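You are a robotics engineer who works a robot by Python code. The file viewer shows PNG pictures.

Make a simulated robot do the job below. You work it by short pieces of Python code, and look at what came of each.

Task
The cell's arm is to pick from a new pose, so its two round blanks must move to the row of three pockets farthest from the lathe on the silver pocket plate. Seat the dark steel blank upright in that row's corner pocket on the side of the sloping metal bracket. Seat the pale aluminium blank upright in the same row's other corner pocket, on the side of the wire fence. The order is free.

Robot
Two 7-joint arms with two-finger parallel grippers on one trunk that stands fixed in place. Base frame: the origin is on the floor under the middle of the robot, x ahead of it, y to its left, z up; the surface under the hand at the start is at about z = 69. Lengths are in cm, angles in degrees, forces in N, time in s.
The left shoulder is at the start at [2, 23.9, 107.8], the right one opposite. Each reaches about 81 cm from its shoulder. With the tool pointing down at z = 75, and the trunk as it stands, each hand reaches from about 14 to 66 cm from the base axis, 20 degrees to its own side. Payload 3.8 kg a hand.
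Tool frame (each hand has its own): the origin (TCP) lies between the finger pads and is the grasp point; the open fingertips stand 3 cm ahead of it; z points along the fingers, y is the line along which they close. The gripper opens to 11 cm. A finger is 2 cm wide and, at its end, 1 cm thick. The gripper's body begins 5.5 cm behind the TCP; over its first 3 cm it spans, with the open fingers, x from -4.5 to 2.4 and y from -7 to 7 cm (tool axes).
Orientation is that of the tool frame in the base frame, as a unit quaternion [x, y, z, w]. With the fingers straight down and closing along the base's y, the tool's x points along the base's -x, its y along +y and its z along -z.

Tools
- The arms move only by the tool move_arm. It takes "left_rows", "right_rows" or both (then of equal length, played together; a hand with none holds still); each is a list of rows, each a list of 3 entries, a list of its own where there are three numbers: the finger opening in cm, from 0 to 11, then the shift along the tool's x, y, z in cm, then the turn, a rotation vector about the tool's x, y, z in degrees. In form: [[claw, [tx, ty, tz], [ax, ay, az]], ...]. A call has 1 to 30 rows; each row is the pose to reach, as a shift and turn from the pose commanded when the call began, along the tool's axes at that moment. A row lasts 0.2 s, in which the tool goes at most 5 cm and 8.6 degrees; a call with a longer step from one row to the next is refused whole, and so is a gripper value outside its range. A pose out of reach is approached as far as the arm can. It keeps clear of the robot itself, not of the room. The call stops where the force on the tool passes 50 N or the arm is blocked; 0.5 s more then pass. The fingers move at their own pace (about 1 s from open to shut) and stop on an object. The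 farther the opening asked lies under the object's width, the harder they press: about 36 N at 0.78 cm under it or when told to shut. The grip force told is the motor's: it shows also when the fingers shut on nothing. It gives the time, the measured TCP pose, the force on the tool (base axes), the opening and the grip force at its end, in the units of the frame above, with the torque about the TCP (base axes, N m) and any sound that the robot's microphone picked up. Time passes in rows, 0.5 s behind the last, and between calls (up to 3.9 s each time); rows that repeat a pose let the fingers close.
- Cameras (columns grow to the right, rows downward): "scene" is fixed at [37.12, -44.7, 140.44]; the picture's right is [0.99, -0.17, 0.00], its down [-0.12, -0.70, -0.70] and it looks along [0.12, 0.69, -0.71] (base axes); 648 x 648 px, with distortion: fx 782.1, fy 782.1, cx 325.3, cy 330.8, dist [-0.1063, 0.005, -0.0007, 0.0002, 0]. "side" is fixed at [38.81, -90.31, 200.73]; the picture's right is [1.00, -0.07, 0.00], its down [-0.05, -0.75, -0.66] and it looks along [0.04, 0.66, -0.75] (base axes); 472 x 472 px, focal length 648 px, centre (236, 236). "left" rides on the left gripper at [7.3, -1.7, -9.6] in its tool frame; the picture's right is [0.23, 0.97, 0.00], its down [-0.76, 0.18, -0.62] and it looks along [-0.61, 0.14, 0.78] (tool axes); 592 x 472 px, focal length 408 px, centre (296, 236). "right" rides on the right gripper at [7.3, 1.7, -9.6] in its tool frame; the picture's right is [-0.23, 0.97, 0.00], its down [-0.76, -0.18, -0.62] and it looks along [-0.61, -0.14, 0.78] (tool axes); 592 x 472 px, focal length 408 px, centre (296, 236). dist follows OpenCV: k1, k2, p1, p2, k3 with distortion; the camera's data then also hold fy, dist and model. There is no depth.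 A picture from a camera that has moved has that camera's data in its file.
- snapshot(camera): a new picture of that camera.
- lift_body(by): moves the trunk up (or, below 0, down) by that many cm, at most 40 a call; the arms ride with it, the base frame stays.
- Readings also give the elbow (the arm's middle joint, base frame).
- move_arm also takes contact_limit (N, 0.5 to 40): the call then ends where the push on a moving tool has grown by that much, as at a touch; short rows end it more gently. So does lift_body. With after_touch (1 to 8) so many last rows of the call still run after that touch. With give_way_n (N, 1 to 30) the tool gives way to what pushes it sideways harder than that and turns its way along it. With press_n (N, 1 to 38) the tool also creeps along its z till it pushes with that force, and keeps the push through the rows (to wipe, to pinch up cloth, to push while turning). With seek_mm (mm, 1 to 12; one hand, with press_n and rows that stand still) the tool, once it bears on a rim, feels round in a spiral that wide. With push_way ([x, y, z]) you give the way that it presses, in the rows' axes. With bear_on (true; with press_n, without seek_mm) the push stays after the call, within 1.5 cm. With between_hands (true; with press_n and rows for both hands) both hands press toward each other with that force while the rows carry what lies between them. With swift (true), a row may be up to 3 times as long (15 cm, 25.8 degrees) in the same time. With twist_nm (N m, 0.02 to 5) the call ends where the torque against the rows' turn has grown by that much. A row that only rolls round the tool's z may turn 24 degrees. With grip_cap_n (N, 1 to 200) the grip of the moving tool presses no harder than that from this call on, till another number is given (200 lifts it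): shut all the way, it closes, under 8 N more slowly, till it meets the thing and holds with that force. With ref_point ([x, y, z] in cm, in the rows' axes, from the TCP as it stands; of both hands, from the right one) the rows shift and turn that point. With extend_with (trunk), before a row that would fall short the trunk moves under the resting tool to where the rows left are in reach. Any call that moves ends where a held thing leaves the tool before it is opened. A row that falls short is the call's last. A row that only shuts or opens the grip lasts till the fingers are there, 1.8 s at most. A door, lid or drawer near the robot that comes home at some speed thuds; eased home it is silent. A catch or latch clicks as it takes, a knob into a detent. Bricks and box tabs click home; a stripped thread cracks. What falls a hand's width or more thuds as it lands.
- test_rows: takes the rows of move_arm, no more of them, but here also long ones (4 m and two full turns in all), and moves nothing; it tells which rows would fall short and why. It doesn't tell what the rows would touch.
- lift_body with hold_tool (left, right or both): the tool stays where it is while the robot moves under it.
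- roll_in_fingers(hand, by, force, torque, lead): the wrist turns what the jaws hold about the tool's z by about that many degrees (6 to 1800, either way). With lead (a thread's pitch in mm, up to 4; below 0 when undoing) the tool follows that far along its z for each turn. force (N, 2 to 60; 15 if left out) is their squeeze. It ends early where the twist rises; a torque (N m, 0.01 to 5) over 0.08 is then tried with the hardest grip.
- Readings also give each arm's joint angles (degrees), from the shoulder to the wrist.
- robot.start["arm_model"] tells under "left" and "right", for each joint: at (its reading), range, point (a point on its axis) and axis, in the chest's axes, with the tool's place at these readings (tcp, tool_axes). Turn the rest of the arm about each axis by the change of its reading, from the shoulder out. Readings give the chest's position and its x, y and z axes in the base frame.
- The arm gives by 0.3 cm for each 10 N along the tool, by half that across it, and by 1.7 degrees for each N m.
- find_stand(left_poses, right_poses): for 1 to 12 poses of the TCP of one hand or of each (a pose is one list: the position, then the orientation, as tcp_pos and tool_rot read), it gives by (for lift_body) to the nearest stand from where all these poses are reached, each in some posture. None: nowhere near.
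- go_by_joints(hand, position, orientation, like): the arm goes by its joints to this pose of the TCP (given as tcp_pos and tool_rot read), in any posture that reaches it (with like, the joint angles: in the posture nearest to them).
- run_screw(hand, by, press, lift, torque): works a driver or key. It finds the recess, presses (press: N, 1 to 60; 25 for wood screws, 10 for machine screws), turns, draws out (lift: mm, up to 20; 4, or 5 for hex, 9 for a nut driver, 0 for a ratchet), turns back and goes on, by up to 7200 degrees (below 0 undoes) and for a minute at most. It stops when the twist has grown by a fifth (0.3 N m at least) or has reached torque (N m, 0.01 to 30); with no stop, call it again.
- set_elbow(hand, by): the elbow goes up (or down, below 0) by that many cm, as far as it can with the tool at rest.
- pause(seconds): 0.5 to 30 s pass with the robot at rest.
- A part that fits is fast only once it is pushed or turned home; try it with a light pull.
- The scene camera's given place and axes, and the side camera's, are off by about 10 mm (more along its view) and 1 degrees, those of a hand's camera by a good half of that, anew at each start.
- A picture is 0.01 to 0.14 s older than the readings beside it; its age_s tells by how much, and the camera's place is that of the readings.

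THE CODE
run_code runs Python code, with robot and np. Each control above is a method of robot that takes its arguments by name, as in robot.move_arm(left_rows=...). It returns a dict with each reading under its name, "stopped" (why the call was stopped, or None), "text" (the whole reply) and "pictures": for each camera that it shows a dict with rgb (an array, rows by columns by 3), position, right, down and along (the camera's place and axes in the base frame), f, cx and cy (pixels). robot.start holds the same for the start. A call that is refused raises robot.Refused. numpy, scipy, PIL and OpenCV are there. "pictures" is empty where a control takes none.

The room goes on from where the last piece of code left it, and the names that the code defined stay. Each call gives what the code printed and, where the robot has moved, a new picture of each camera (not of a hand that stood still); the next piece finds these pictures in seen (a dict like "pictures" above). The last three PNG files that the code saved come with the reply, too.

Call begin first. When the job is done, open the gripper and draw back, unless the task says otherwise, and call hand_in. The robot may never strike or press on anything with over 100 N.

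Request:
begin()

```text
The code runs in /workdir/runs/start0.
clock: 0.0
left_tcp_pos: [46.09, 35.78, 103.95]
left_tool_rot: [0.0, 1.0, -0.001, 0.0]
left_force: [0.3, -1.2, 0.3]
left_ft_torque: [0.04, 0.02, -0.01]
left_grip_width: 10.98
left_gripper_force: 0.1
left_joint angles: [129.5, -23.5, 120.0, 89.5, -126.3, -80.7, -53.3]
left_elbow: [26.35, 13.36, 125.98]
right_tcp_pos: [47.96, -8.19, 93.93]
right_tool_rot: [0.001, 1.0, 0.0, 0.0]
right_force: [-0.6, -0.6, 0.5]
right_ft_torque: [-0.02, -0.05, 0.01]
right_grip_width: 10.96
right_gripper_force: 0.1
right_joint angles: [91.2, 22.9, -82.6, 87.8, -89.2, 97.9, -114.8]
right_elbow: [32.8, -33.39, 108.86]
trunk travel left (down, up): [-17.5, 39.5]
chest position: [0.1, -0.06, 107.79]
chest axes: [[1.0, -0.0002, 0.0], [0.0002, 1.0, 0.0], [0.0, 0.0, 1.0]]
at 0 s; pictures: scene, right, left, side
```

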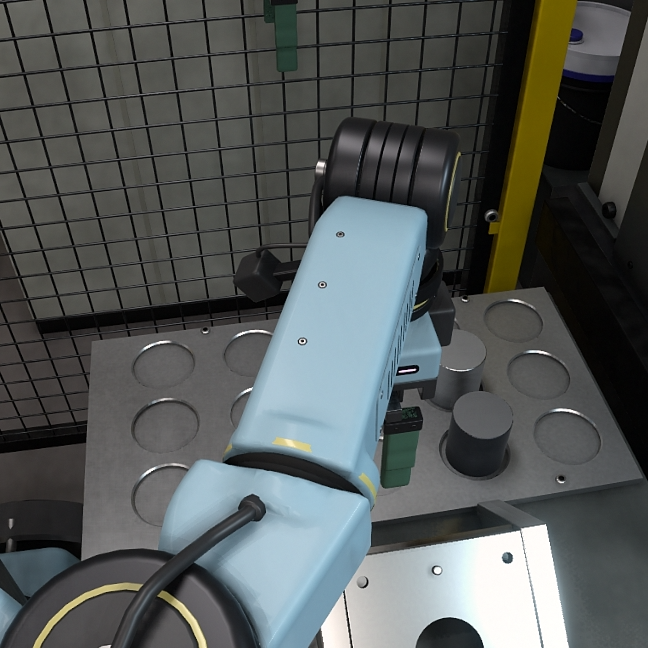

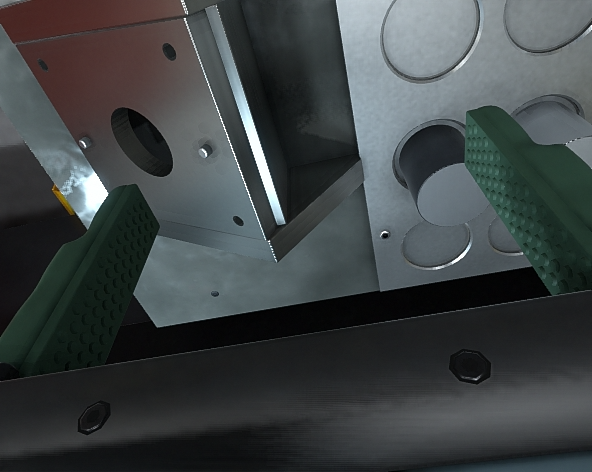

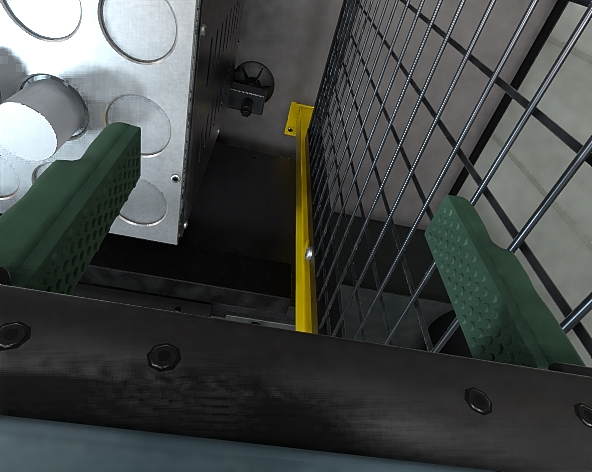

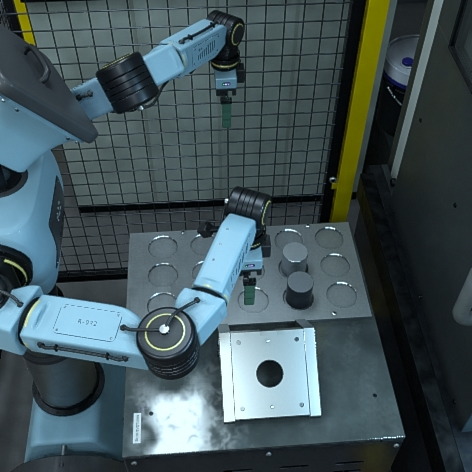

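```python
from PIL import Image
import cv2
S=robot.start
print(S.keys())
for k,v in S['pictures'].items():
    print(k,{a:b for a,b in v.items() if a!='rgb'})
print(S['arm_model'])
def save(p,name,crop=None,sc=2):
    im=Image.fromarray(np.asarray(p['rgb']).astype(np.uint8))
    if crop: im=im.crop(crop)
    im=im.resize((int(im.width*sc),int(im.height*sc)),Image.LANCZOS)
    im.save(name)
save(S['pictures']['side'],'a.png',(100,170,420,470),3.5)
save(S['pictures']['scene'],'b.png',(0,250,648,648),2)
save(S['pictures']['right'],'c.png',None,2)
```

```text
dict_keys(['stopped', 'text', 'clock', 'left_tcp_pos', 'left_tool_rot', 'left_force', 'left_ft_torque', 'left_grip_width', 'left_gripper_force', 'left_joint angles', 'left_elbow', 'right_tcp_pos', 'right_tool_rot', 'right_force', 'right_ft_torque', 'right_grip_width', 'right_gripper_force', 'right_joint angles', 'right_elbow', 'trunk travel left (down, up)', 'chest position', 'chest axes', 'pictures', 'arm_model'])
scene {'position': array([ 37.12, -44.7 , 140.44]), 'right': array([ 0.9855, -0.1696,  0.    ]), 'down': array([-0.1209, -0.7023, -0.7016]), 'along': array([ 0.119 ,  0.6914, -0.7126]), 'f': 782.1, 'cx': 325.3, 'cy': 330.8, 'fy': 782.1, 'dist': array([-0.1063,  0.005 , -0.0007,  0.0002,  0.    ]), 'model': 'radial', 'age_s': 0.071}
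right {'position': array([ 40.64,  -6.58, 103.45]), 'right': array([0.2298, 0.9732, 0.0014]), 'down': array([ 0.7604, -0.1804,  0.6238]), 'along': array([ 0.6074, -0.1422, -0.7815]), 'f': 407.8, 'cx': 296.0, 'cy': 236.0, 'age_s': 0.03}
left {'position': array([ 38.75,  33.92, 113.61]), 'right': array([-2.264e-01,  9.740e-01,  9.000e-04]), 'down': array([0.7623, 0.1766, 0.6227]), 'along': array([ 0.6064,  0.1417, -0.7824]), 'f': 407.8, 'cx': 296.0, 'cy': 236.0, 'age_s': 0.036}
side {'position': array([ 38.81, -90.31, 200.73]), 'right': array([ 0.9978, -0.0669,  0.    ]), 'down': array([-0.0504, -0.7517, -0.6576]), 'along': array([ 0.044 ,  0.6562, -0.7533]), 'f': 648.4, 'cx': 236.0, 'cy': 236.0, 'age_s': 0.05}
{'left': {'at': [129.5, -23.49, 120.02, 89.55, -126.31, -80.67, -53.31], 'range': [[-66.0, 170.0], [-23.0, 147.0], [-147.0, 147.0], [2.0, 144.0], [-164.0, 164.0], [-115.0, 115.0], [-172.0, 172.0]], 'point': [[2.0, 16.98, 0.0], [2.0, 23.88, 0.0], [8.85, 20.03, 5.64], [26.55, 13.38, 18.31], [34.24, 19.71, 18.5], [46.19, 35.72, 15.22], [46.19, 35.72, 9.72]], 'axis': [[0.0, -1.0, 0.0], [-0.636, 0.0, 0.7717], [-0.7077, 0.3986, -0.5833], [-0.3968, 0.4589, 0.795], [-0.5901, -0.7909, 0.162], [0.8016, -0.5979, 0.0003], [-0.0004, 0.0, 1.0]], 'slides': [False, False, False, False, False, False, False], 'tcp': [46.19, 35.72, -3.78], 'tool_axes': [[-1.0, 0.0006, -0.0004], [0.0006, 1.0, 0.0], [0.0004, 0.0, -1.0]]}, 'right': {'at': [91.21, 22.89, -82.57, 87.84, -89.17, 97.91, -114.82], 'range': [[-66.0, 170.0], [-23.0, 147.0], [-147.0, 147.0], [2.0, 144.0], [-164.0, 164.0], [-115.0, 115.0], [-172.0, 172.0]], 'point': [[2.0, -16.98, 0.0], [2.0, -23.88, 0.0], [10.91, -27.64, 0.19], [32.83, -33.72, 1.03], [39.48, -26.42, 2.39], [47.93, -8.24, 5.18], [47.93, -8.24, -0.32]], 'axis': [[0.0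, -1.0, 0.0], [0.0211, 0.0, -0.9998], [0.9211, -0.3889, 0.0194], [-0.0711, -0.1191, 0.9903], [0.4174, 0.8982, 0.138], [-0.9069, 0.4214, 0.0002], [0.0, 0.0004, -1.0]], 'slides': [False, False, False, False, False, False, False], 'tcp': [47.93, -8.23, -13.82], 'tool_axes': [[-1.0, 0.0017, 0.0], [0.0017, 1.0, 0.0004], [0.0, 0.0004, -1.0]]}}
at 0 s; pictures: a.png, b.png, c.png
```

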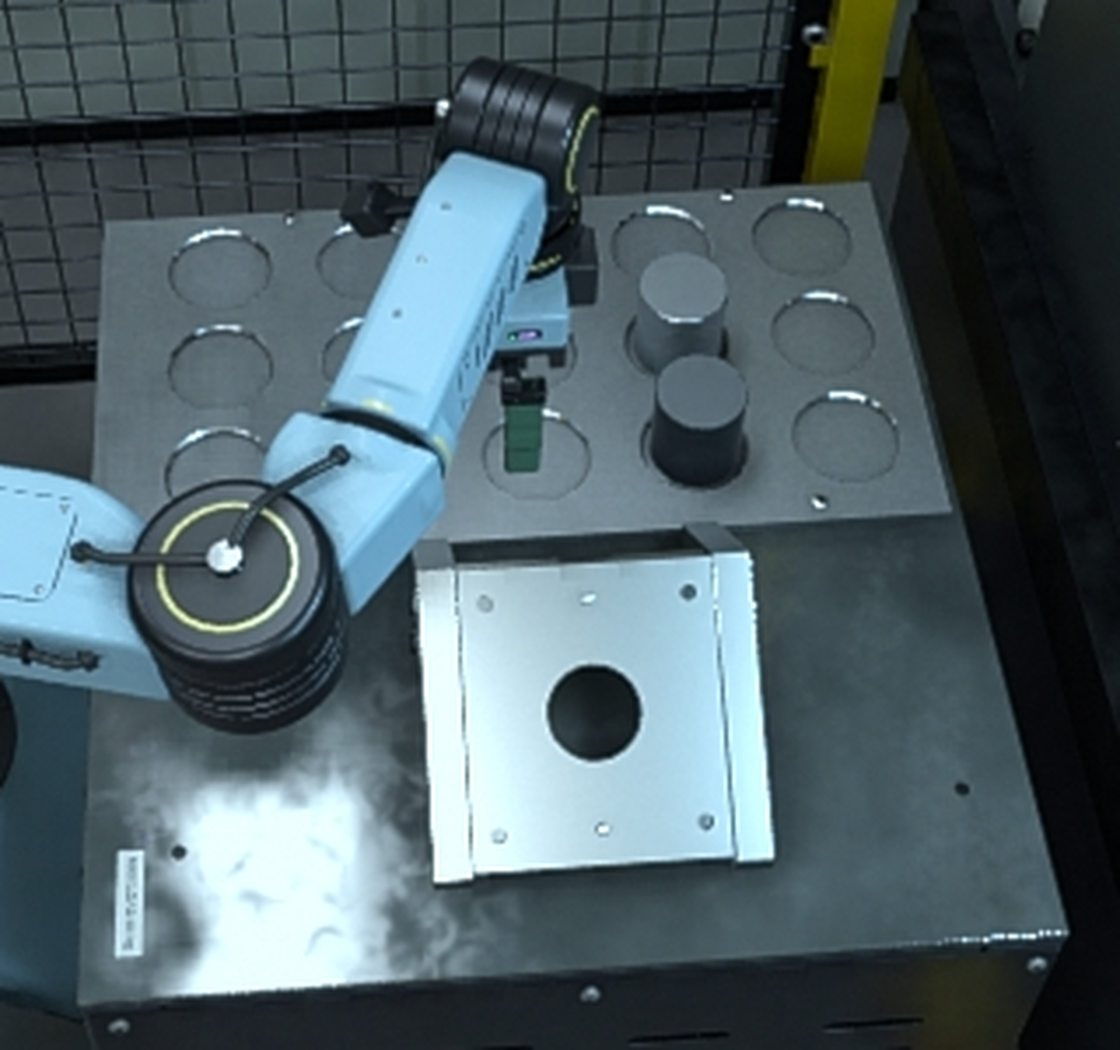

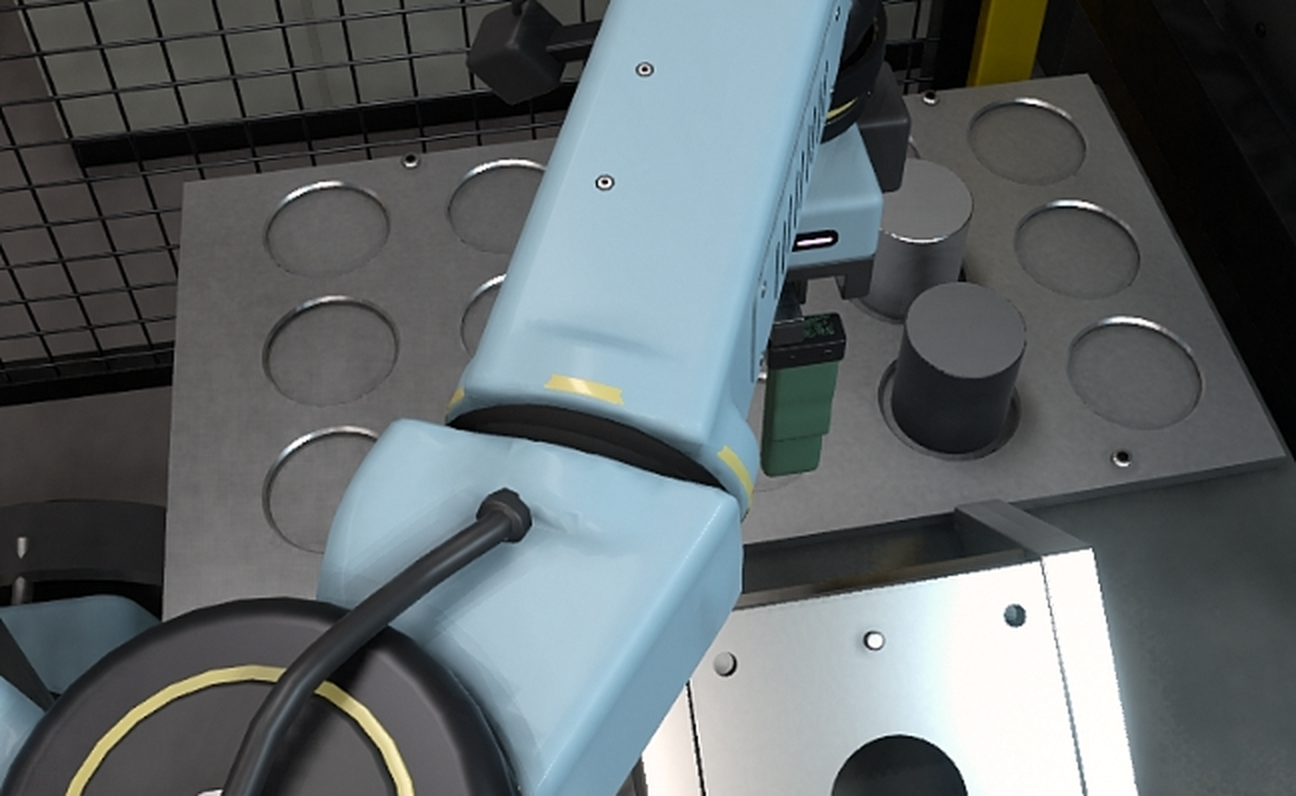

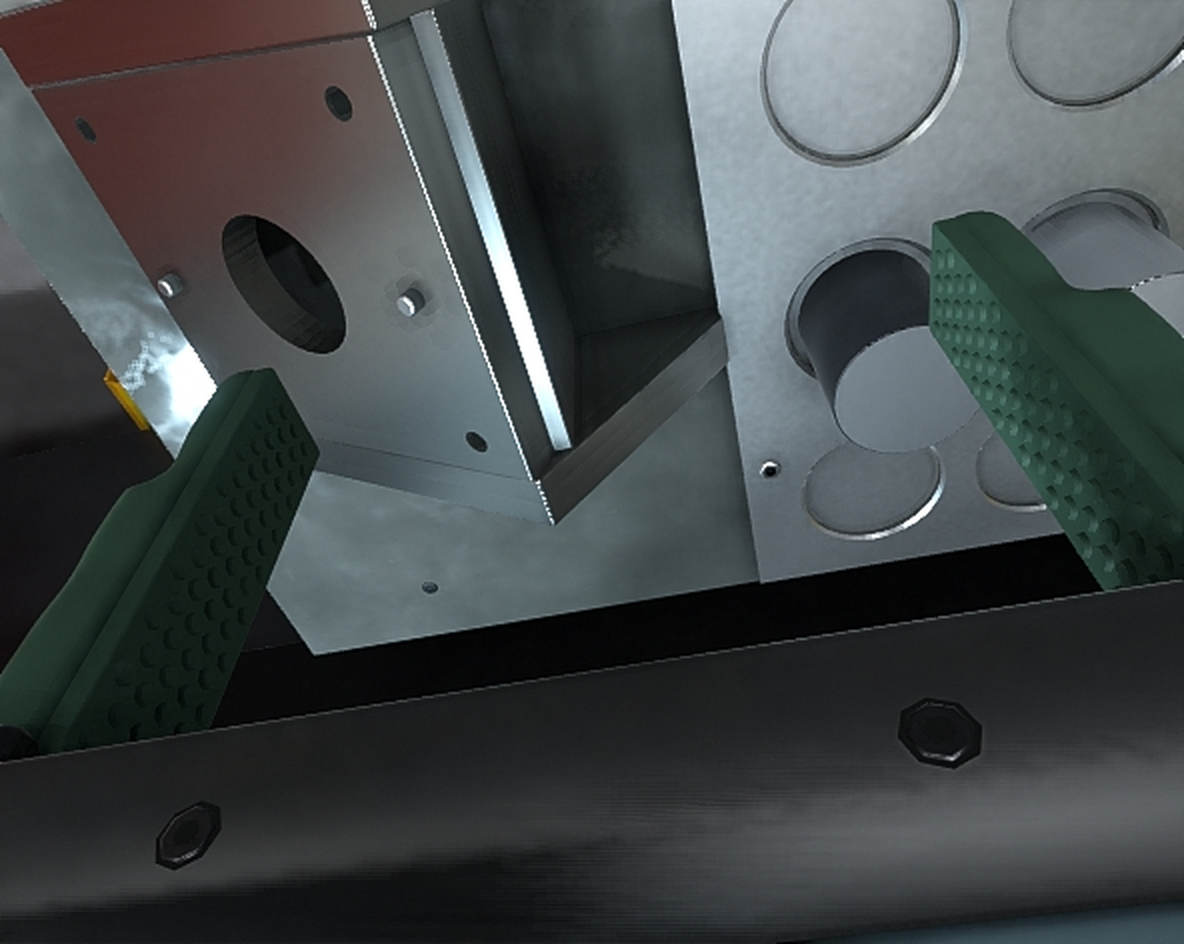

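```python
from scipy.spatial.transform import Rotation as Rot
from scipy.optimize import least_squares
def ray(p,u,v):
    x=(u-p['cx'])/p['f']; y=(v-p['cy'])/p.get('fy',p['f'])
    if 'dist' in p:
        K=np.array([[p['f'],0,p['cx']],[0,p.get('fy',p['f']),p['cy']],[0,0,1.]])
        x,y=cv2.undistortPoints(np.array([[[u,v]]],float),K,np.array(p['dist'],float))[0,0]
    d=x*np.array(p['right'])+y*np.array(p['down'])+np.array(p['along'])
    return np.array(p['position'],float),d/np.linalg.norm(d)
def onz(p,u,v,z):
    o,d=ray(p,u,v); return o+d*(z-o[2])/d[2]
def proj(p,P):
    P=np.atleast_2d(P)-np.array(p['position'])
    X=P@np.array(p['right']);Y=P@np.array(p['down']);Z=P@np.array(p['along'])
    x=X/Z;y=Y/Z
    if 'dist' in p:
        k1,k2,p1,p2,k3=p['dist'];r2=x*x+y*y;f=1+k1*r2+k2*r2*r2+k3*r2**3
        x,y=x*f+2*p1*x*y+p2*(r2+2*x*x),y*f+p1*(r2+2*y*y)+2*p2*x*y
    return np.stack([p['cx']+p['f']*x,p['cy']+p.get('fy',p['f'])*y],1)
def tri(obs):
    A=np.zeros((3,3));b=np.zeros(3)
    for p,u,v in obs:
        o,d=ray(p,u,v);M=np.eye(3)-np.outer(d,d);A+=M;b+=M@o
    P=np.linalg.solve(A,b)
    return P.round(2),[ (proj(p,P)[0]-[u,v]).round(1) for p,u,v in obs]
P0=S['pictures'];sc,sd,rc,lc=P0['scene'],P0['side'],P0['right'],P0['left']
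print('screw near',tri([(sc,561,479),(sd,100+819/3.5,170+501/3.5),(rc,385,234)]))
print('screw far',tri([(sc,465,299),(sd,100+727/3.5,170+197/3.5),(lc,175,178)]))
print('corner near',tri([(sc,644,479),(sd,100+950/3.5,170+512/3.5),(rc,381,291)]))
print('corner far',tri([(sc,544,287),(sd,100+869/3.5,170+183/3.5),(lc,177,244)]))
print('steel top',tri([(sc,482.5,415),(sd,100+702/3.5,170+390/3.5),(rc,455,194)]))
print('al top',tri([(sc,460,350),(sd,100+683/3.5,170+288/3.5),(lc,22,131)]))
print('bracket top',tri([(sc,546,525),(sd,100+749/3.5,170+553/3.5),(rc,276,261)]))
for z in (69,70,71):
  print(z)
  for n,(u,v) in dict(a=(163.5,364),b=(165.5,425),c=(166,495),e1=(513,320),e2=(538,374),e3=(567,436),st=(475,452)).items():
    print(n,onz(sc,u,v,z).round(2))
```

```text
screw near (array([68.71, -3.44, 70.75]), [array([-8.4,  3.3]), array([1.7, 0.3]), array([2.5, 5.7])])
screw far (array([66.72, 25.3 , 70.78]), [array([-6.9,  2.1]), array([ 2.8, -0.9]), array([-1.3,  1.1])])
corner near (array([77.79, -4.72, 70.21]), [array([-9.9,  2.7]), array([2.2, 0.8]), array([2. , 5.6])])
corner far (array([77.84, 26.02, 70.51]), [array([-7.9,  2.4]), array([ 2.4, -0.2]), array([-1.1,  3.3])])
steel top (array([60.74,  1.76, 77.06]), [array([-7.7,  3.1]), array([1.4, 0.8]), array([4.6, 7.4])])
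al top (array([61.19, 11.72, 76.4 ]), [array([-8.5,  2.1]), array([ 3.1, -0.5]), array([-1.5,  2.2])])
bracket top (array([ 61.63, -13.02,  79.76]), [array([-8.2,  2.2]), array([1.9, 0.2]), array([1.3, 4.7])])
69
a [28.36 22.33 69.  ]
b [28.32 12.72 69.  ]
c [28.05  3.18 69.  ]
e1 [73.57 22.4  69.  ]
e2 [73.47 12.87 69.  ]
e3 [73.44  3.26 69.  ]
st [62.32  3.02 69.  ]
70
a [28.48 21.39 70.  ]
b [28.44 11.92 70.  ]
c [28.18  2.51 70.  ]
e1 [73.06 21.46 70.  ]
e2 [72.96 12.06 70.  ]
e3 [72.93  2.59 70.  ]
st [61.97  2.35 70.  ]
71
a [28.6  20.45 71.  ]
b [28.56 11.11 71.  ]
c [28.31  1.84 71.  ]
e1 [72.55 20.52 71.  ]
e2 [72.45 11.26 71.  ]
e3 [72.42  1.92 71.  ]
st [61.62  1.68 71.  ]
at 0 s; pictures: none, as the robot has not moved
```

```python
print('knob',tri([(sc,491,216),(sd,333,180),(lc,309,254)]))
last={'r':S}
def pose(h):
    r=last['r']; return np.array(r[h+'_tcp_pos'],float),Rot.from_quat(r[h+'_tool_rot'])
DOWN=Rot.from_quat([0,1,0,0])
def ori(yaw=0,lean=0):
    # lean>0: fingers point outward (+x before yaw)
    return Rot.from_euler('z',yaw,degrees=True)*Rot.from_euler('y',-lean,degrees=True)*DOWN
def rows_to(h,P,R,claw,step=3.0,astep=6.0,hold=0):
    p,r=pose(h)
    if R is None: R=r
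    t=r.inv().apply(np.array(P,float)-p); a=(r.inv()*R).as_rotvec(degrees=True)
    n=int(max(1,np.ceil(np.linalg.norm(t)/step),np.ceil(np.linalg.norm(a)/astep)))
    rows=[[claw,(t*(i/n)).tolist(),(a*(i/n)).tolist()] for i in range(1,n+1)]
    return rows+[rows[-1]]*hold
def show(r,h):
    print('t',r['clock'],'stop',r['stopped'],'pos',r[h+'_tcp_pos'],'rot',r[h+'_tool_rot'],'F',r[h+'_force'],'T',r[h+'_ft_torque'],'w',r[h+'_grip_width'],'gf',r[h+'_gripper_force'],'elbow',r[h+'_elbow'],'q',r[h+'_joint angles'],'chest',r['chest position'])
def go(h,P,R,claw,step=3.0,astep=6.0,hold=0,**kw):
    r=robot.move_arm(**{h+'_rows':rows_to(h,P,R,claw,step,astep,hold)},**kw); last['r']=r; show(r,h); return r
def test(h,P,R):
    r=robot.test_rows(**{h+'_rows':rows_to(h,P,R,11,4.5,8)}); print(h,P,r['text'])
print(ori(0,20).apply([0,0,1]))
for h,P,R in [('left',[61,11.5,75.5],ori(0,0)),('left',[61,11.5,75.5],ori(-12,15)),('left',[61,1.7,75.5],ori(-20,20)),('right',[61,1.7,75.5],ori(23,20)),('right',[61,1.7,75.5],ori(23,0)),('right',[27.5,2,75.5],ori(23,20)),('left',[27.5,21,75.5],ori(-12,15))]:
    test(h,P,R)
    print(robot.find_stand(**{h+'_poses':[list(P)+R.as_quat().tolist()]})['text'])
```

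```text
knob (array([76.98, 44.66, 68.56]), [array([-6.5,  1.6]), array([ 2.3, -0.2]), array([-1. ,  2.3])])
[ 0.34202014  0.         -0.93969262]
left [61, 11.5, 75.5] left hand would fall short: row 6, 7, 8 (row 6: joint 2, 3 at its end (1 is at the shoulder); short by 4.5 cm and 0.0 degrees; another posture of the arm reaches the last pose; with extend_with the robot looks for a place from which the rows are in reach)
by: None
left [61, 11.5, 75.5] left hand would fall short: row 4, 5, 6, 7, 8, 9 (row 4: joint 2, 3 at its end (1 is at the shoulder); short by 0.9 cm and 0.0 degrees; another posture of the arm reaches the last pose; with extend_with the robot looks for a place from which the rows are in reach)
by: -10.0
left [61, 1.7, 75.5] left hand would fall short: row 4, 5, 6, 7, 8, 9, 10, 11 (row 4: joint 2, 3 at its end (1 is at the shoulder); short by 4.1 cm and 3.0 degrees; another posture of the arm reaches the last pose; with extend_with the robot looks for a place from which the rows are in reach)
by: -10.0
right [61, 1.7, 75.5] every row is in reach
by: -10.0
right [61, 1.7, 75.5] right hand would fall short: row 6 (row 6: the arm is stretched; short by 4.2 cm and 4.0 degrees; no clear posture reaches the last pose from here; it does with the tool turned by [12.0, -28.0, 0.0] degrees about the base axes; with extend_with the robot looks for a place from which the rows are in reach)
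by: None
right [27.5, 2, 75.5] every row is in reach
by: 0.0
left [27.5, 21, 75.5] left hand would fall short: row 3, 4, 5, 6, 7, 8, 9 (row 3: the arm would meet the robot's body; short by 2.5 cm and 1.0 degrees; another posture of the arm reaches the last pose; with extend_with the robot looks for a place from which the rows are in reach)
by: 0.0
at 0 s; pictures: scene, side
```

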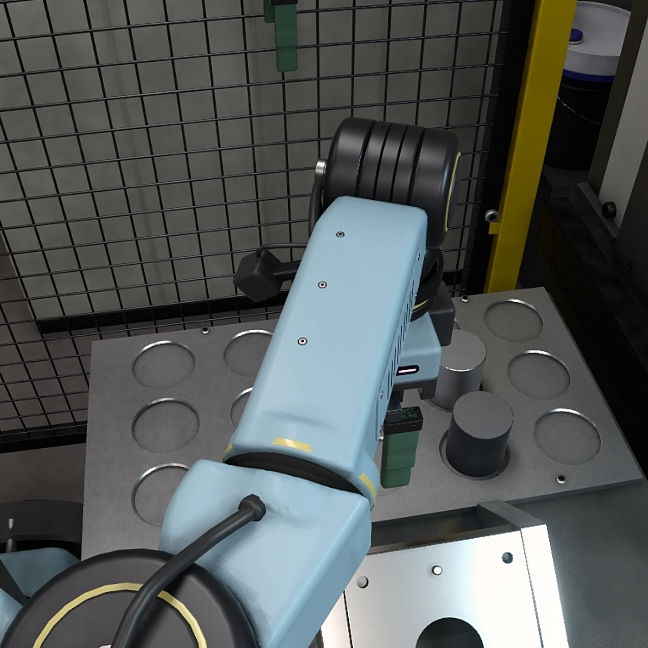

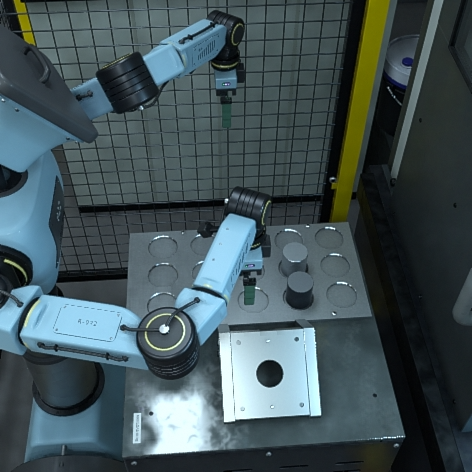

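```python
views=[]
def keep(r,h='right'):
    views.append(dict(p=r['pictures'][h],tcp=np.array(r[h+'_tcp_pos']),rot=Rot.from_quat(r[h+'_tool_rot']),all=r['pictures']))
keep(S)
for h,P,R in [('right',[61,11.5,75.5],ori(31,25)),('right',[61,11.5,75.5],ori(31,30)),('right',[27.5,21,75.5],ori(50,25)),('right',[27.5,21,75.5],ori(31,25))]:
    test(h,P,R)
    print(robot.find_stand(**{h+'_poses':[list(P)+R.as_quat().tolist()]})['text'])
r=go('right',[47,2,92],ori(20,0),11,hold=2); keep(r)
```

```text
right [61, 11.5, 75.5] right hand would fall short: row 7 (row 7: joint 2 at its end (1 is at the shoulder); short by 0.7 cm and 1.0 degrees; the last pose is in reach with the trunk moved by -5.0 cm; with extend_with the robot looks for a place from which the rows are in reach)
by: None
right [61, 11.5, 75.5] every row is in reach
by: None
right [27.5, 21, 75.5] every row is in reach
by: 0.0
right [27.5, 21, 75.5] every row is in reach
by: 0.0
t 1.4 stop None pos [46.93, 1.93, 92.06] rot [-0.175, 0.985, -0.001, -0.003] F [-1.0, -0.6, 0.3] T [0.01, 0.0, 0.04] w 10.96 gf 0.1 elbow [34.33, -24.59, 108.04] q [90.1, 6.9, -84.3, 77.4, -90.9, 95.9, -129.5] chest [0.1, -0.08, 107.79]
Traceback (most recent call last):
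  File "code4", line 9, in <module>
    r=go('right',[47,2,92],ori(20,0),11,hold=2); keep(r)
                                                 ~~~~^^^
  File "code4", line 4, in keep
    views.append(dict(p=r['pictures'][h],tcp=np.array(r[h+'_tcp_pos']),rot=Rot.from_quat(r[h+'_tool_rot']),all=r['pictures']))
                        ~~~~~~~~~~~~~^^^
KeyError: 'right'
at 1 s; pictures: scene, right, side
```

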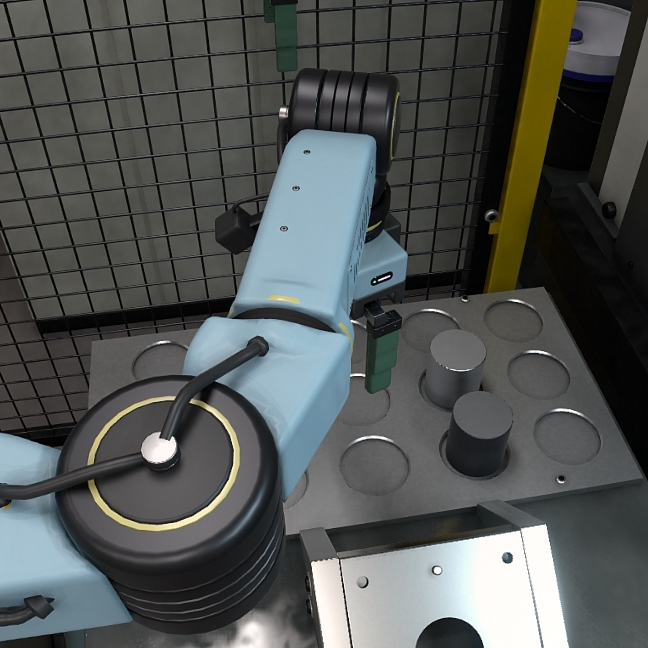

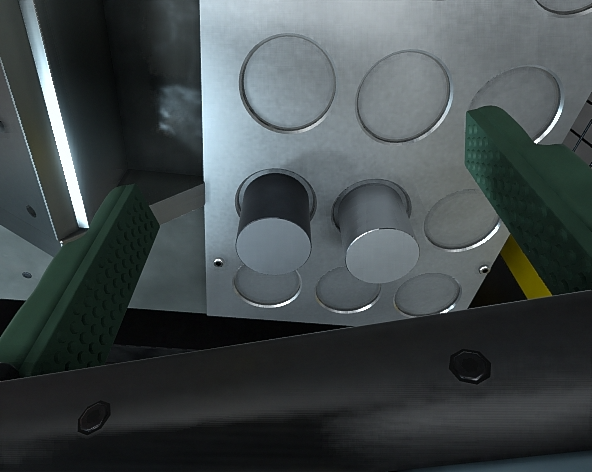

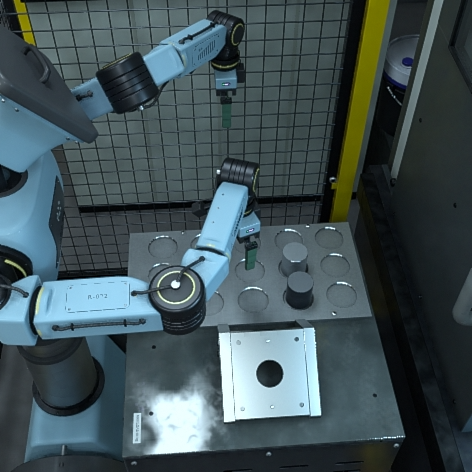

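```python
def keep(h='right'):
    s=robot.snapshot(camera=h); r=last['r']
    views.append(dict(p=s['pictures'][h],tcp=np.array(r[h+'_tcp_pos']),rot=Rot.from_quat(r[h+'_tool_rot'])))
    return s
s=keep(); print(s.keys())
r=go('right',[36,4,90],ori(20,-8),11,hold=3); keep()
r=go('right',[26,1,88],ori(20,-12),11,hold=3); keep()
save(views[-2]['p'],'a.png',None,1.5); save(views[-1]['p'],'b.png',None,1.5)
```

```text
dict_keys(['stopped', 'text', 'taken', 'pictures'])
t 2.9 stop None pos [36.01, 4.06, 89.97] rot [-0.174, 0.982, -0.01, -0.065] F [-0.1, -0.2, 0.0] T [-0.01, 0.0, 0.01] w 10.96 gf 0.1 elbow [34.41, -24.75, 106.28] q [86.8, 6.6, -84.8, 94.7, -85.8, 97.8, -111.4] chest [0.09, -0.06, 107.79]
t 4.4 stop None pos [26.15, 0.96, 88.07] rot [-0.172, 0.98, -0.02, -0.102] F [-0.5, -0.5, -0.7] T [0.02, 0.0, 0.0] w 10.96 gf 0.0 elbow [33.89, -27.12, 104.2] q [83.1, 10.8, -86.1, 115.1, -83.1, 96.6, -94.9] chest [0.1, -0.06, 107.79]
at 4 s; pictures: scene, right, side, a.png, b.png
```

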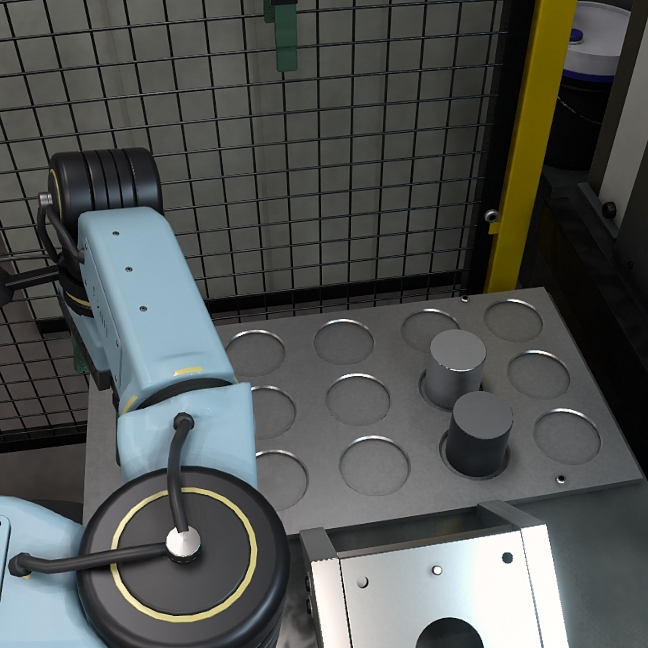

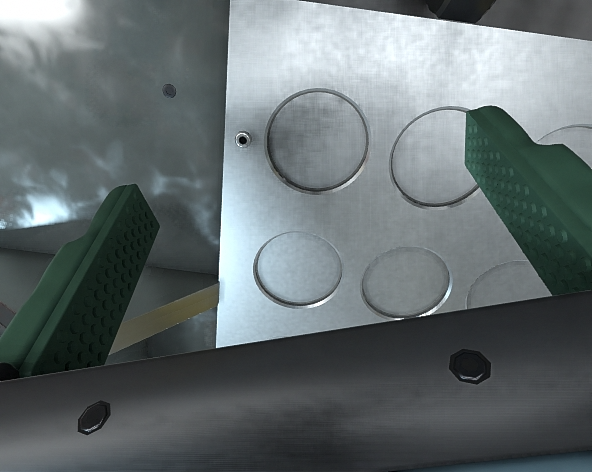

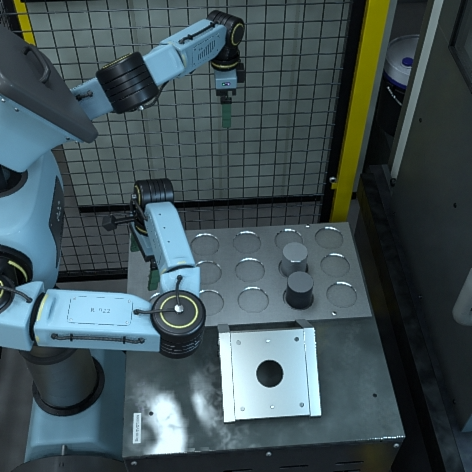

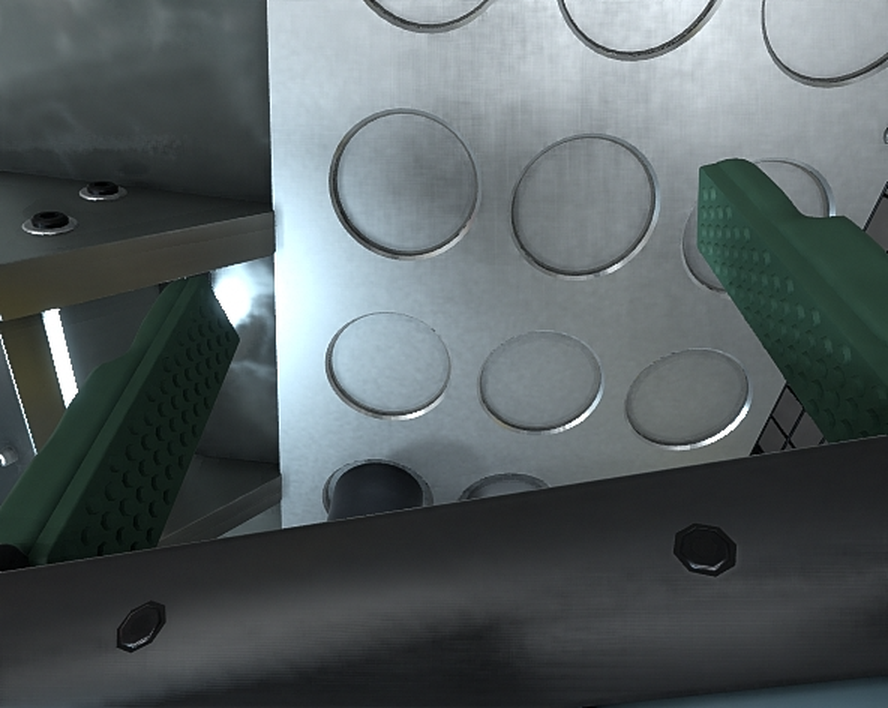

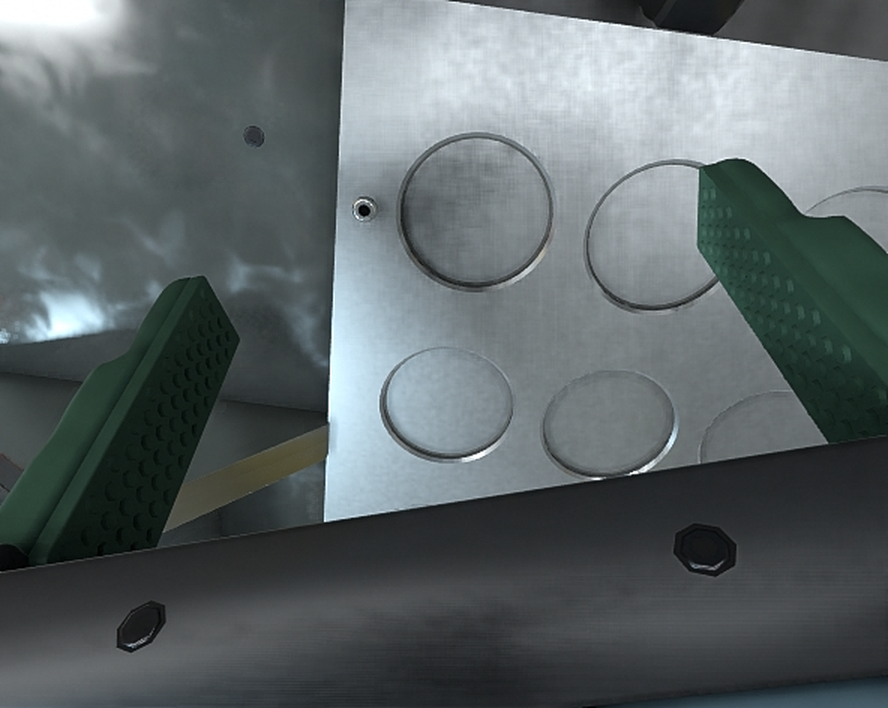

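```python
for P,R in [([27,15,87],ori(45,-5)),([32,8,86],ori(70,0)),([53,7,86],ori(35,12))]:
    test('right',P,R)
    r=go('right',P,R,11,hold=3); keep()
save(views[-3]['p'],'a.png',None,1.5); save(views[-2]['p'],'b.png',None,1.5); save(views[-1]['p'],'c.png',None,1.5)
```

```text
right [27, 15, 87] every row is in reach
t 6.1 stop None pos [26.91, 15.2, 86.91] rot [-0.382, 0.923, -0.015, -0.041] F [0.5, -0.1, -0.3] T [0.01, 0.0, -0.01] w 10.96 gf 0.0 elbow [32.55, -13.56, 104.96] q [84.5, -13.8, -89.0, 90.3, -90.9, 94.7, -120.7] chest [0.09, -0.04, 107.79]
right [32, 8, 86] every row is in reach
t 7.8 stop None pos [31.92, 7.82, 86.14] rot [-0.574, 0.819, 0.0, -0.002] F [0.3, 0.6, -0.2] T [0.01, 0.01, -0.02] w 10.96 gf 0.0 elbow [34.23, -21.69, 104.71] q [85.0, 1.8, -90.1, 101.6, -94.8, 90.9, -150.2] chest [0.1, -0.07, 107.79]
right [53, 7, 86] every row is in reach
t 10.1 stop None pos [53.1, 6.83, 85.96] rot [-0.301, 0.948, 0.031, 0.101] F [-0.7, 0.8, -0.2] T [-0.01, 0.02, 0.0] w 10.96 gf 0.1 elbow [34.05, -20.93, 104.97] q [84.7, -0.1, -87.9, 64.3, -101.8, 79.1, -150.3] chest [0.11, -0.06, 107.79]
at 10 s; pictures: scene, right, side, a.png, b.png, c.png
```

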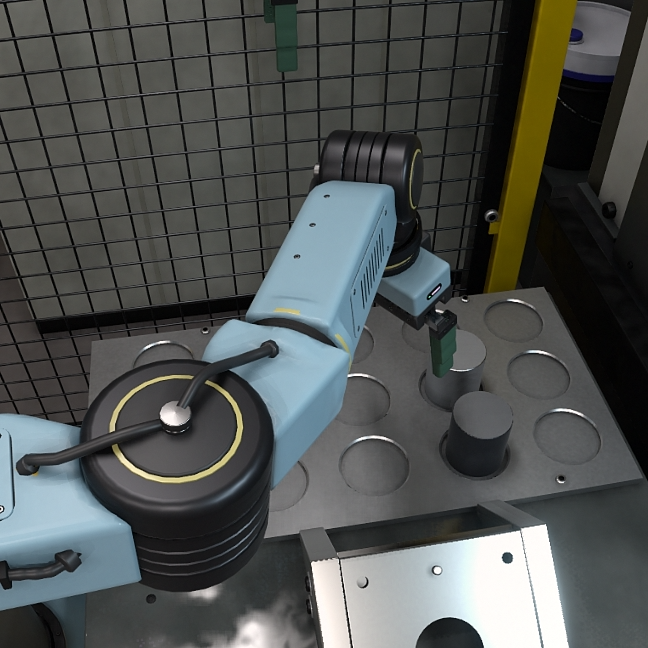

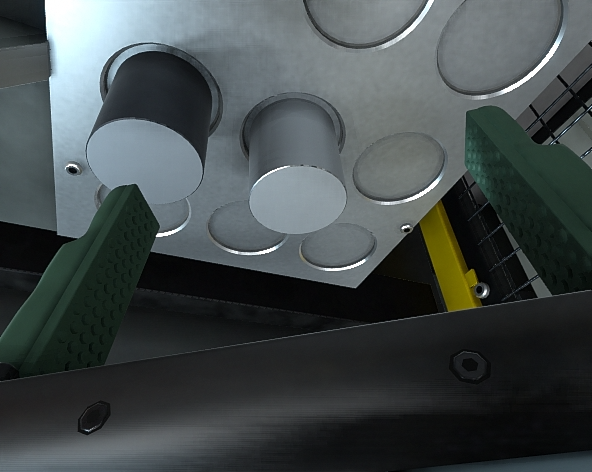

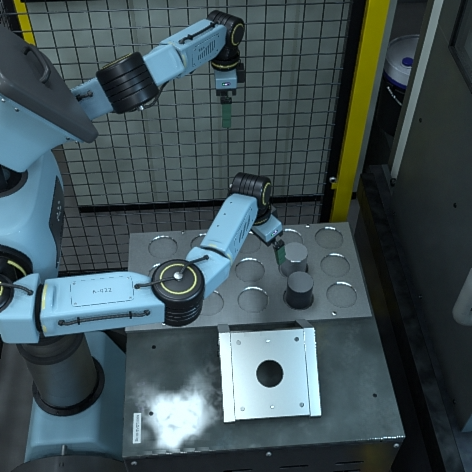

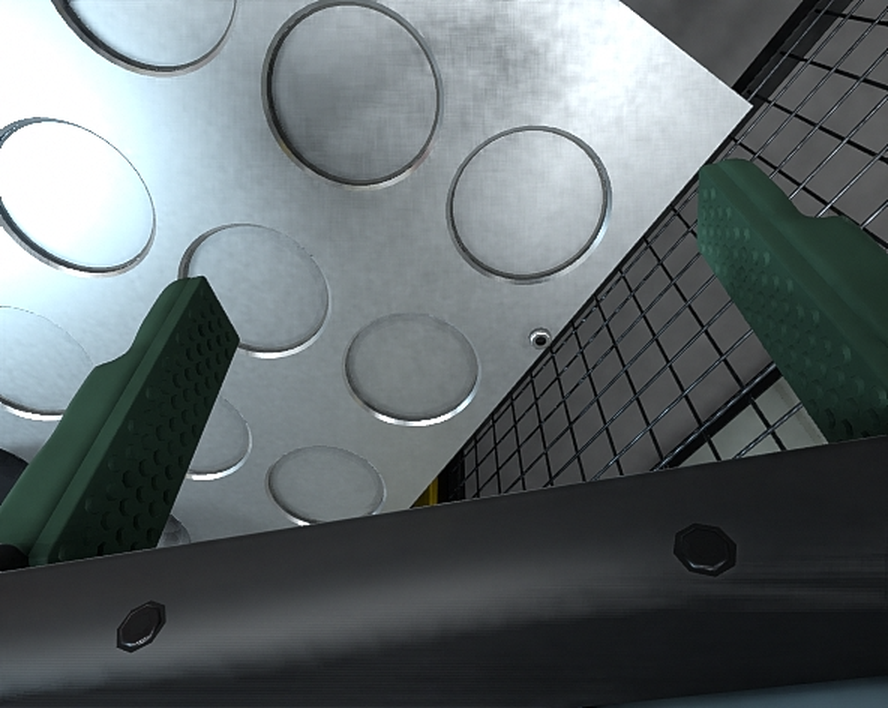

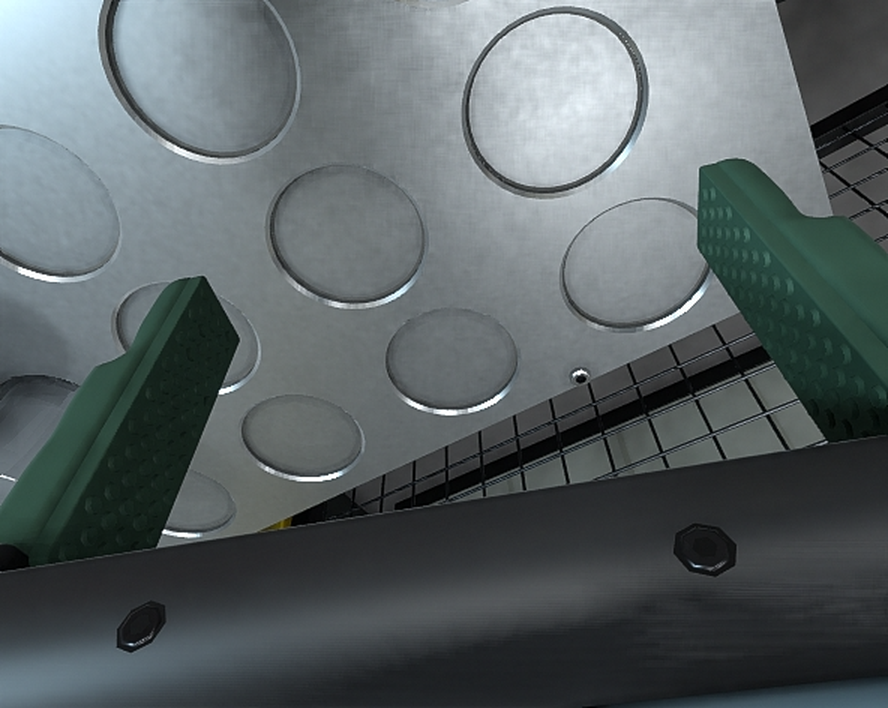

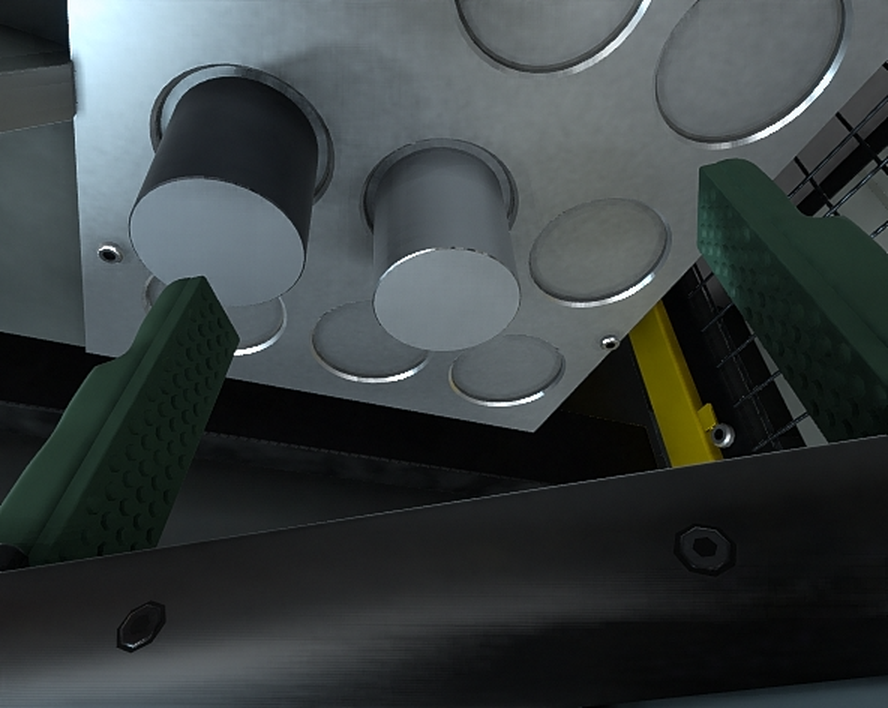

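```python
k=1/1.5
BB=[(2,1,0,329,481,108,260,k),(2,1,1,511,660,133,280,k),(2,2,0,325,451,312,419,k),(2,2,1,478,604,330,434,k),(2,2,2,625,752,348,449,k),
(3,0,0,397,555,132,292,k),(3,1,0,379,514,346,462,k),(3,1,1,541,679,369,479,k),
(4,0,2,446,612,125,284,k),(4,0,1,261,444,-1,189,k),(4,1,2,343,480,313,426,k),
(5,0,1,461,649,6,197,k),(5,1,1,265,428,165,308,k),(5,1,2,385,519,308,415,k),(5,2,2,241,365,394,482,k),
(6,3,2,529,671,198,307,k),(6,4,2,449,565,334,406,k),(1,2,0,239,336,33,133,1),(1,2,1,356,453,50,143,1),(0,4,0,402,472,221,270,1)]
PT=[(0,0,385,234.5),(1,0,218,262),(1,1,484,269),(4,2,540*k,339*k),(5,2,581*k,376*k),(6,0,109*k,254*k),(6,1,610*k,343*k)]
def corr(p,c):
    M=np.stack([p['right'],p['down'],p['along']],1)
    M2=M@Rot.from_rotvec(c[:3],degrees=True).as_matrix()
    q=dict(p); q['right'],q['down'],q['along']=M2.T; q['position']=np.array(p['position'])+M@c[3:6]; return q
TH=np.linspace(0,2*np.pi,180,endpoint=False)
def circ(c,r,th=TH): return np.array(c)+r*np.stack([np.cos(th),np.sin(th),0*th],1)
def pc(g,i,j):
    a=np.radians(g[3]);x=i*g[4];y=j*g[5]
    return np.array([g[0]+x*np.cos(a)-y*np.sin(a),g[1]+x*np.sin(a)+y*np.cos(a),g[2]])
def res(x):
    c=x[:6];g=x[6:13];pts=x[13:].reshape(-1,3);o=[]
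    for v,i,j,a,b,t,bo,s in BB:
        uv=proj(corr(views[v]['p'],c),circ(pc(g,i,j),g[6]))
        o+=[uv[:,0].min()-a*s,uv[:,0].max()-b*s,uv[:,1].min()-t*s,uv[:,1].max()-bo*s]
    for v,n,u,w in PT:
        o+=list(proj(corr(views[v]['p'],c),pts[n])[0]-[u,w])
    o+=list(c[:3]/0.6*0.5)+list(c[3:]/0.5*0.5)
    return np.array(o)
x0=np.r_[np.zeros(6),27.5,2,70.5,0,11.1,9.5,3.6,68,-3,70.7,67,25,70.7,33,25,70.7]
f=least_squares(res,x0,loss='soft_l1'); X=f.x
print(X.round(2)); print(np.sqrt(np.mean(f.fun**2))); print(f.fun[:80].reshape(-1,4).round(1)); print(f.fun[80:].round(1))
print(np.sqrt(np.diag(np.linalg.inv(f.jac.T@f.jac))).round(2)*0.5)
C=X[:6];G=X[6:13]
for ij in [(0,0),(0,2),(3,0),(3,1)]: print(ij,pc(G,*ij).round(2))
TB={'steel':[(1,236,312,217,275,1),(6,129,305,177,307,k)],'al':[(1,345,420,229,283,1),(6,373,521,249,351,k)]}
B={}
for n,obs in TB.items():
    def rr(x):
        o=[]
        for v,a,b,t,bo,s in obs:
            uv=proj(corr(views[v]['p'],C),circ(x[:3],x[3]))
            o+=[uv[:,0].min()-a*s,uv[:,0].max()-b*s,uv[:,1].min()-t*s,uv[:,1].max()-bo*s]
        return o
    ff=least_squares(rr,[61,5,77,3]);B[n]=ff.x;print(n,ff.x.round(2),ff.fun.round(1))
```

```text
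[-6.100e-01  3.800e-01  2.600e-01 -1.500e-01 -1.000e-02  3.200e-01
  2.863e+01  1.790e+00  6.898e+01  2.800e-01  1.112e+01  9.350e+00
  3.860e+00  7.005e+01 -3.460e+00  6.920e+01  6.639e+01  2.403e+01
  7.064e+01  3.392e+01  2.512e+01  6.917e+01]
0.8702080483238017
[[-0.8 -1.7 -0.2 -1.5]
 [-2.2 -1.2 -0.6 -1.8]
 [-0.1  0.5 -0.5 -0.8]
 [-0.7 -0.4 -0.5 -0.8]
 [-0.1  0.4 -0.8 -1. ]
 [-0.5  0.2  1.  -0.6]
 [ 0.8  1.   1.1  0.3]
 [ 0.2 -0.4  0.1  1.6]
 [ 1.1  0.1  1.3  0.3]
 [ 0.1 -1.1 -0.7  0.7]
 [ 0.2  0.9  0.5 -0.1]
 [ 1.  -0.3  0.2  0.1]
 [ 0.3 -0.3 -1.2 -0.3]
 [-1.   1.5  0.4 -0.4]
 [-1.2 -0.1  0.9 -0.8]
 [-1.2  0.4 -0.3 -0.8]
 [ 0.1 -0.4  1.9  0.6]
 [ 0.7  2.   1.3  0.5]
 [ 0.1  0.4  0.2  2.2]
 [-0.4  0.8 -3.1  1. ]]
[ 0.1  0.9  1.  -0.   0.2 -0.3  0.  -0.2 -0.1  0.2 -0.4 -0.6 -0.2  0.2
 -0.5  0.3  0.2 -0.1 -0.   0.3]
[0.135 0.155 0.075 0.105 0.13  0.11  0.045 0.035 0.16  0.06  0.02  0.015
 0.01  0.2   0.07  0.26  0.525 0.49  0.56  0.065 0.1   0.205]
(0, 0) [28.63  1.79 68.98]
(0, 2) [28.54 20.5  68.98]
(3, 0) [61.99  1.95 68.98]
(3, 1) [61.95 11.31 68.98]
steel [62.7   2.01 74.67  3.28] [-0.   0.4 -0.   0.2 -0.2 -0.1  0.3 -0.5]
al [61.73 11.21 75.73  3.1 ] [ 1.6  0.8 -0.9  0.1 -0.8 -1.1 -0.1  0.5]
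at 10 s; pictures: none, as the robot has not moved
```

```python
for P,R in [([57,0,86],ori(0,5)),([55,3,83],ori(23,20))]:
    test('right',P,R)
    r=go('right',P,R,11,hold=3); keep()
def overlay(p,name,curves,crop=None,sc=2):
    im=Image.fromarray(np.asarray(p['rgb']).astype(np.uint8))
    if crop is None: crop=(0,0,im.width,im.height)
    im=im.crop(crop); im=np.array(im.resize((int(im.width*sc),int(im.height*sc)),Image.LANCZOS))
    for cv,col in curves:
        d=(cv-np.array(p['position']))@np.array(p['along'])
        uv=(proj(p,cv)-crop[:2])*sc
        for (u,v),dd in zip(uv,d):
            if dd>1 and 0<=u<im.shape[1] and 0<=v<im.shape[0]: cv2.circle(im,(int(u),int(v)),1,col,-1)
    Image.fromarray(im).save(name)
def gridc(): return [(circ(pc(G,i,j),G[6],TH[::5]),(255,0,0)) for i in range(5) for j in range(3)]
save(views[-2]['p'],'a.png',(100,0,592,330),2.5)
save(views[-1]['p'],'b.png',(100,0,592,330),2.5)
save(views[6]['p'],'c.png',(50,20,400,260),3.5)
```

```text
right [57, 0, 86] every row is in reach
t 12.0 stop None pos [56.83, 0.0, 86.13] rot [0.005, 0.999, 0.001, 0.04] F [0.0, -1.3, -0.1] T [0.0, -0.01, -0.03] w 10.96 gf 0.0 elbow [34.27, -20.94, 105.27] q [85.6, 0.3, -87.1, 50.9, -98.8, 86.3, -128.8] chest [0.1, -0.06, 107.79]
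right [55, 3, 83] every row is in reach
t 13.7 stop None pos [55.06, 3.11, 82.95] rot [-0.199, 0.964, 0.032, 0.172] F [-0.4, 0.9, -0.7] T [0.0, 0.02, 0.02] w 10.96 gf 0.0 elbow [33.82, -24.96, 102.97] q [81.3, 7.4, -90.2, 72.4, -112.3, 71.5, -135.1] chest [0.05, -0.09, 108.09]
at 14 s; pictures: scene, right, side, a.png, b.png, c.png
```

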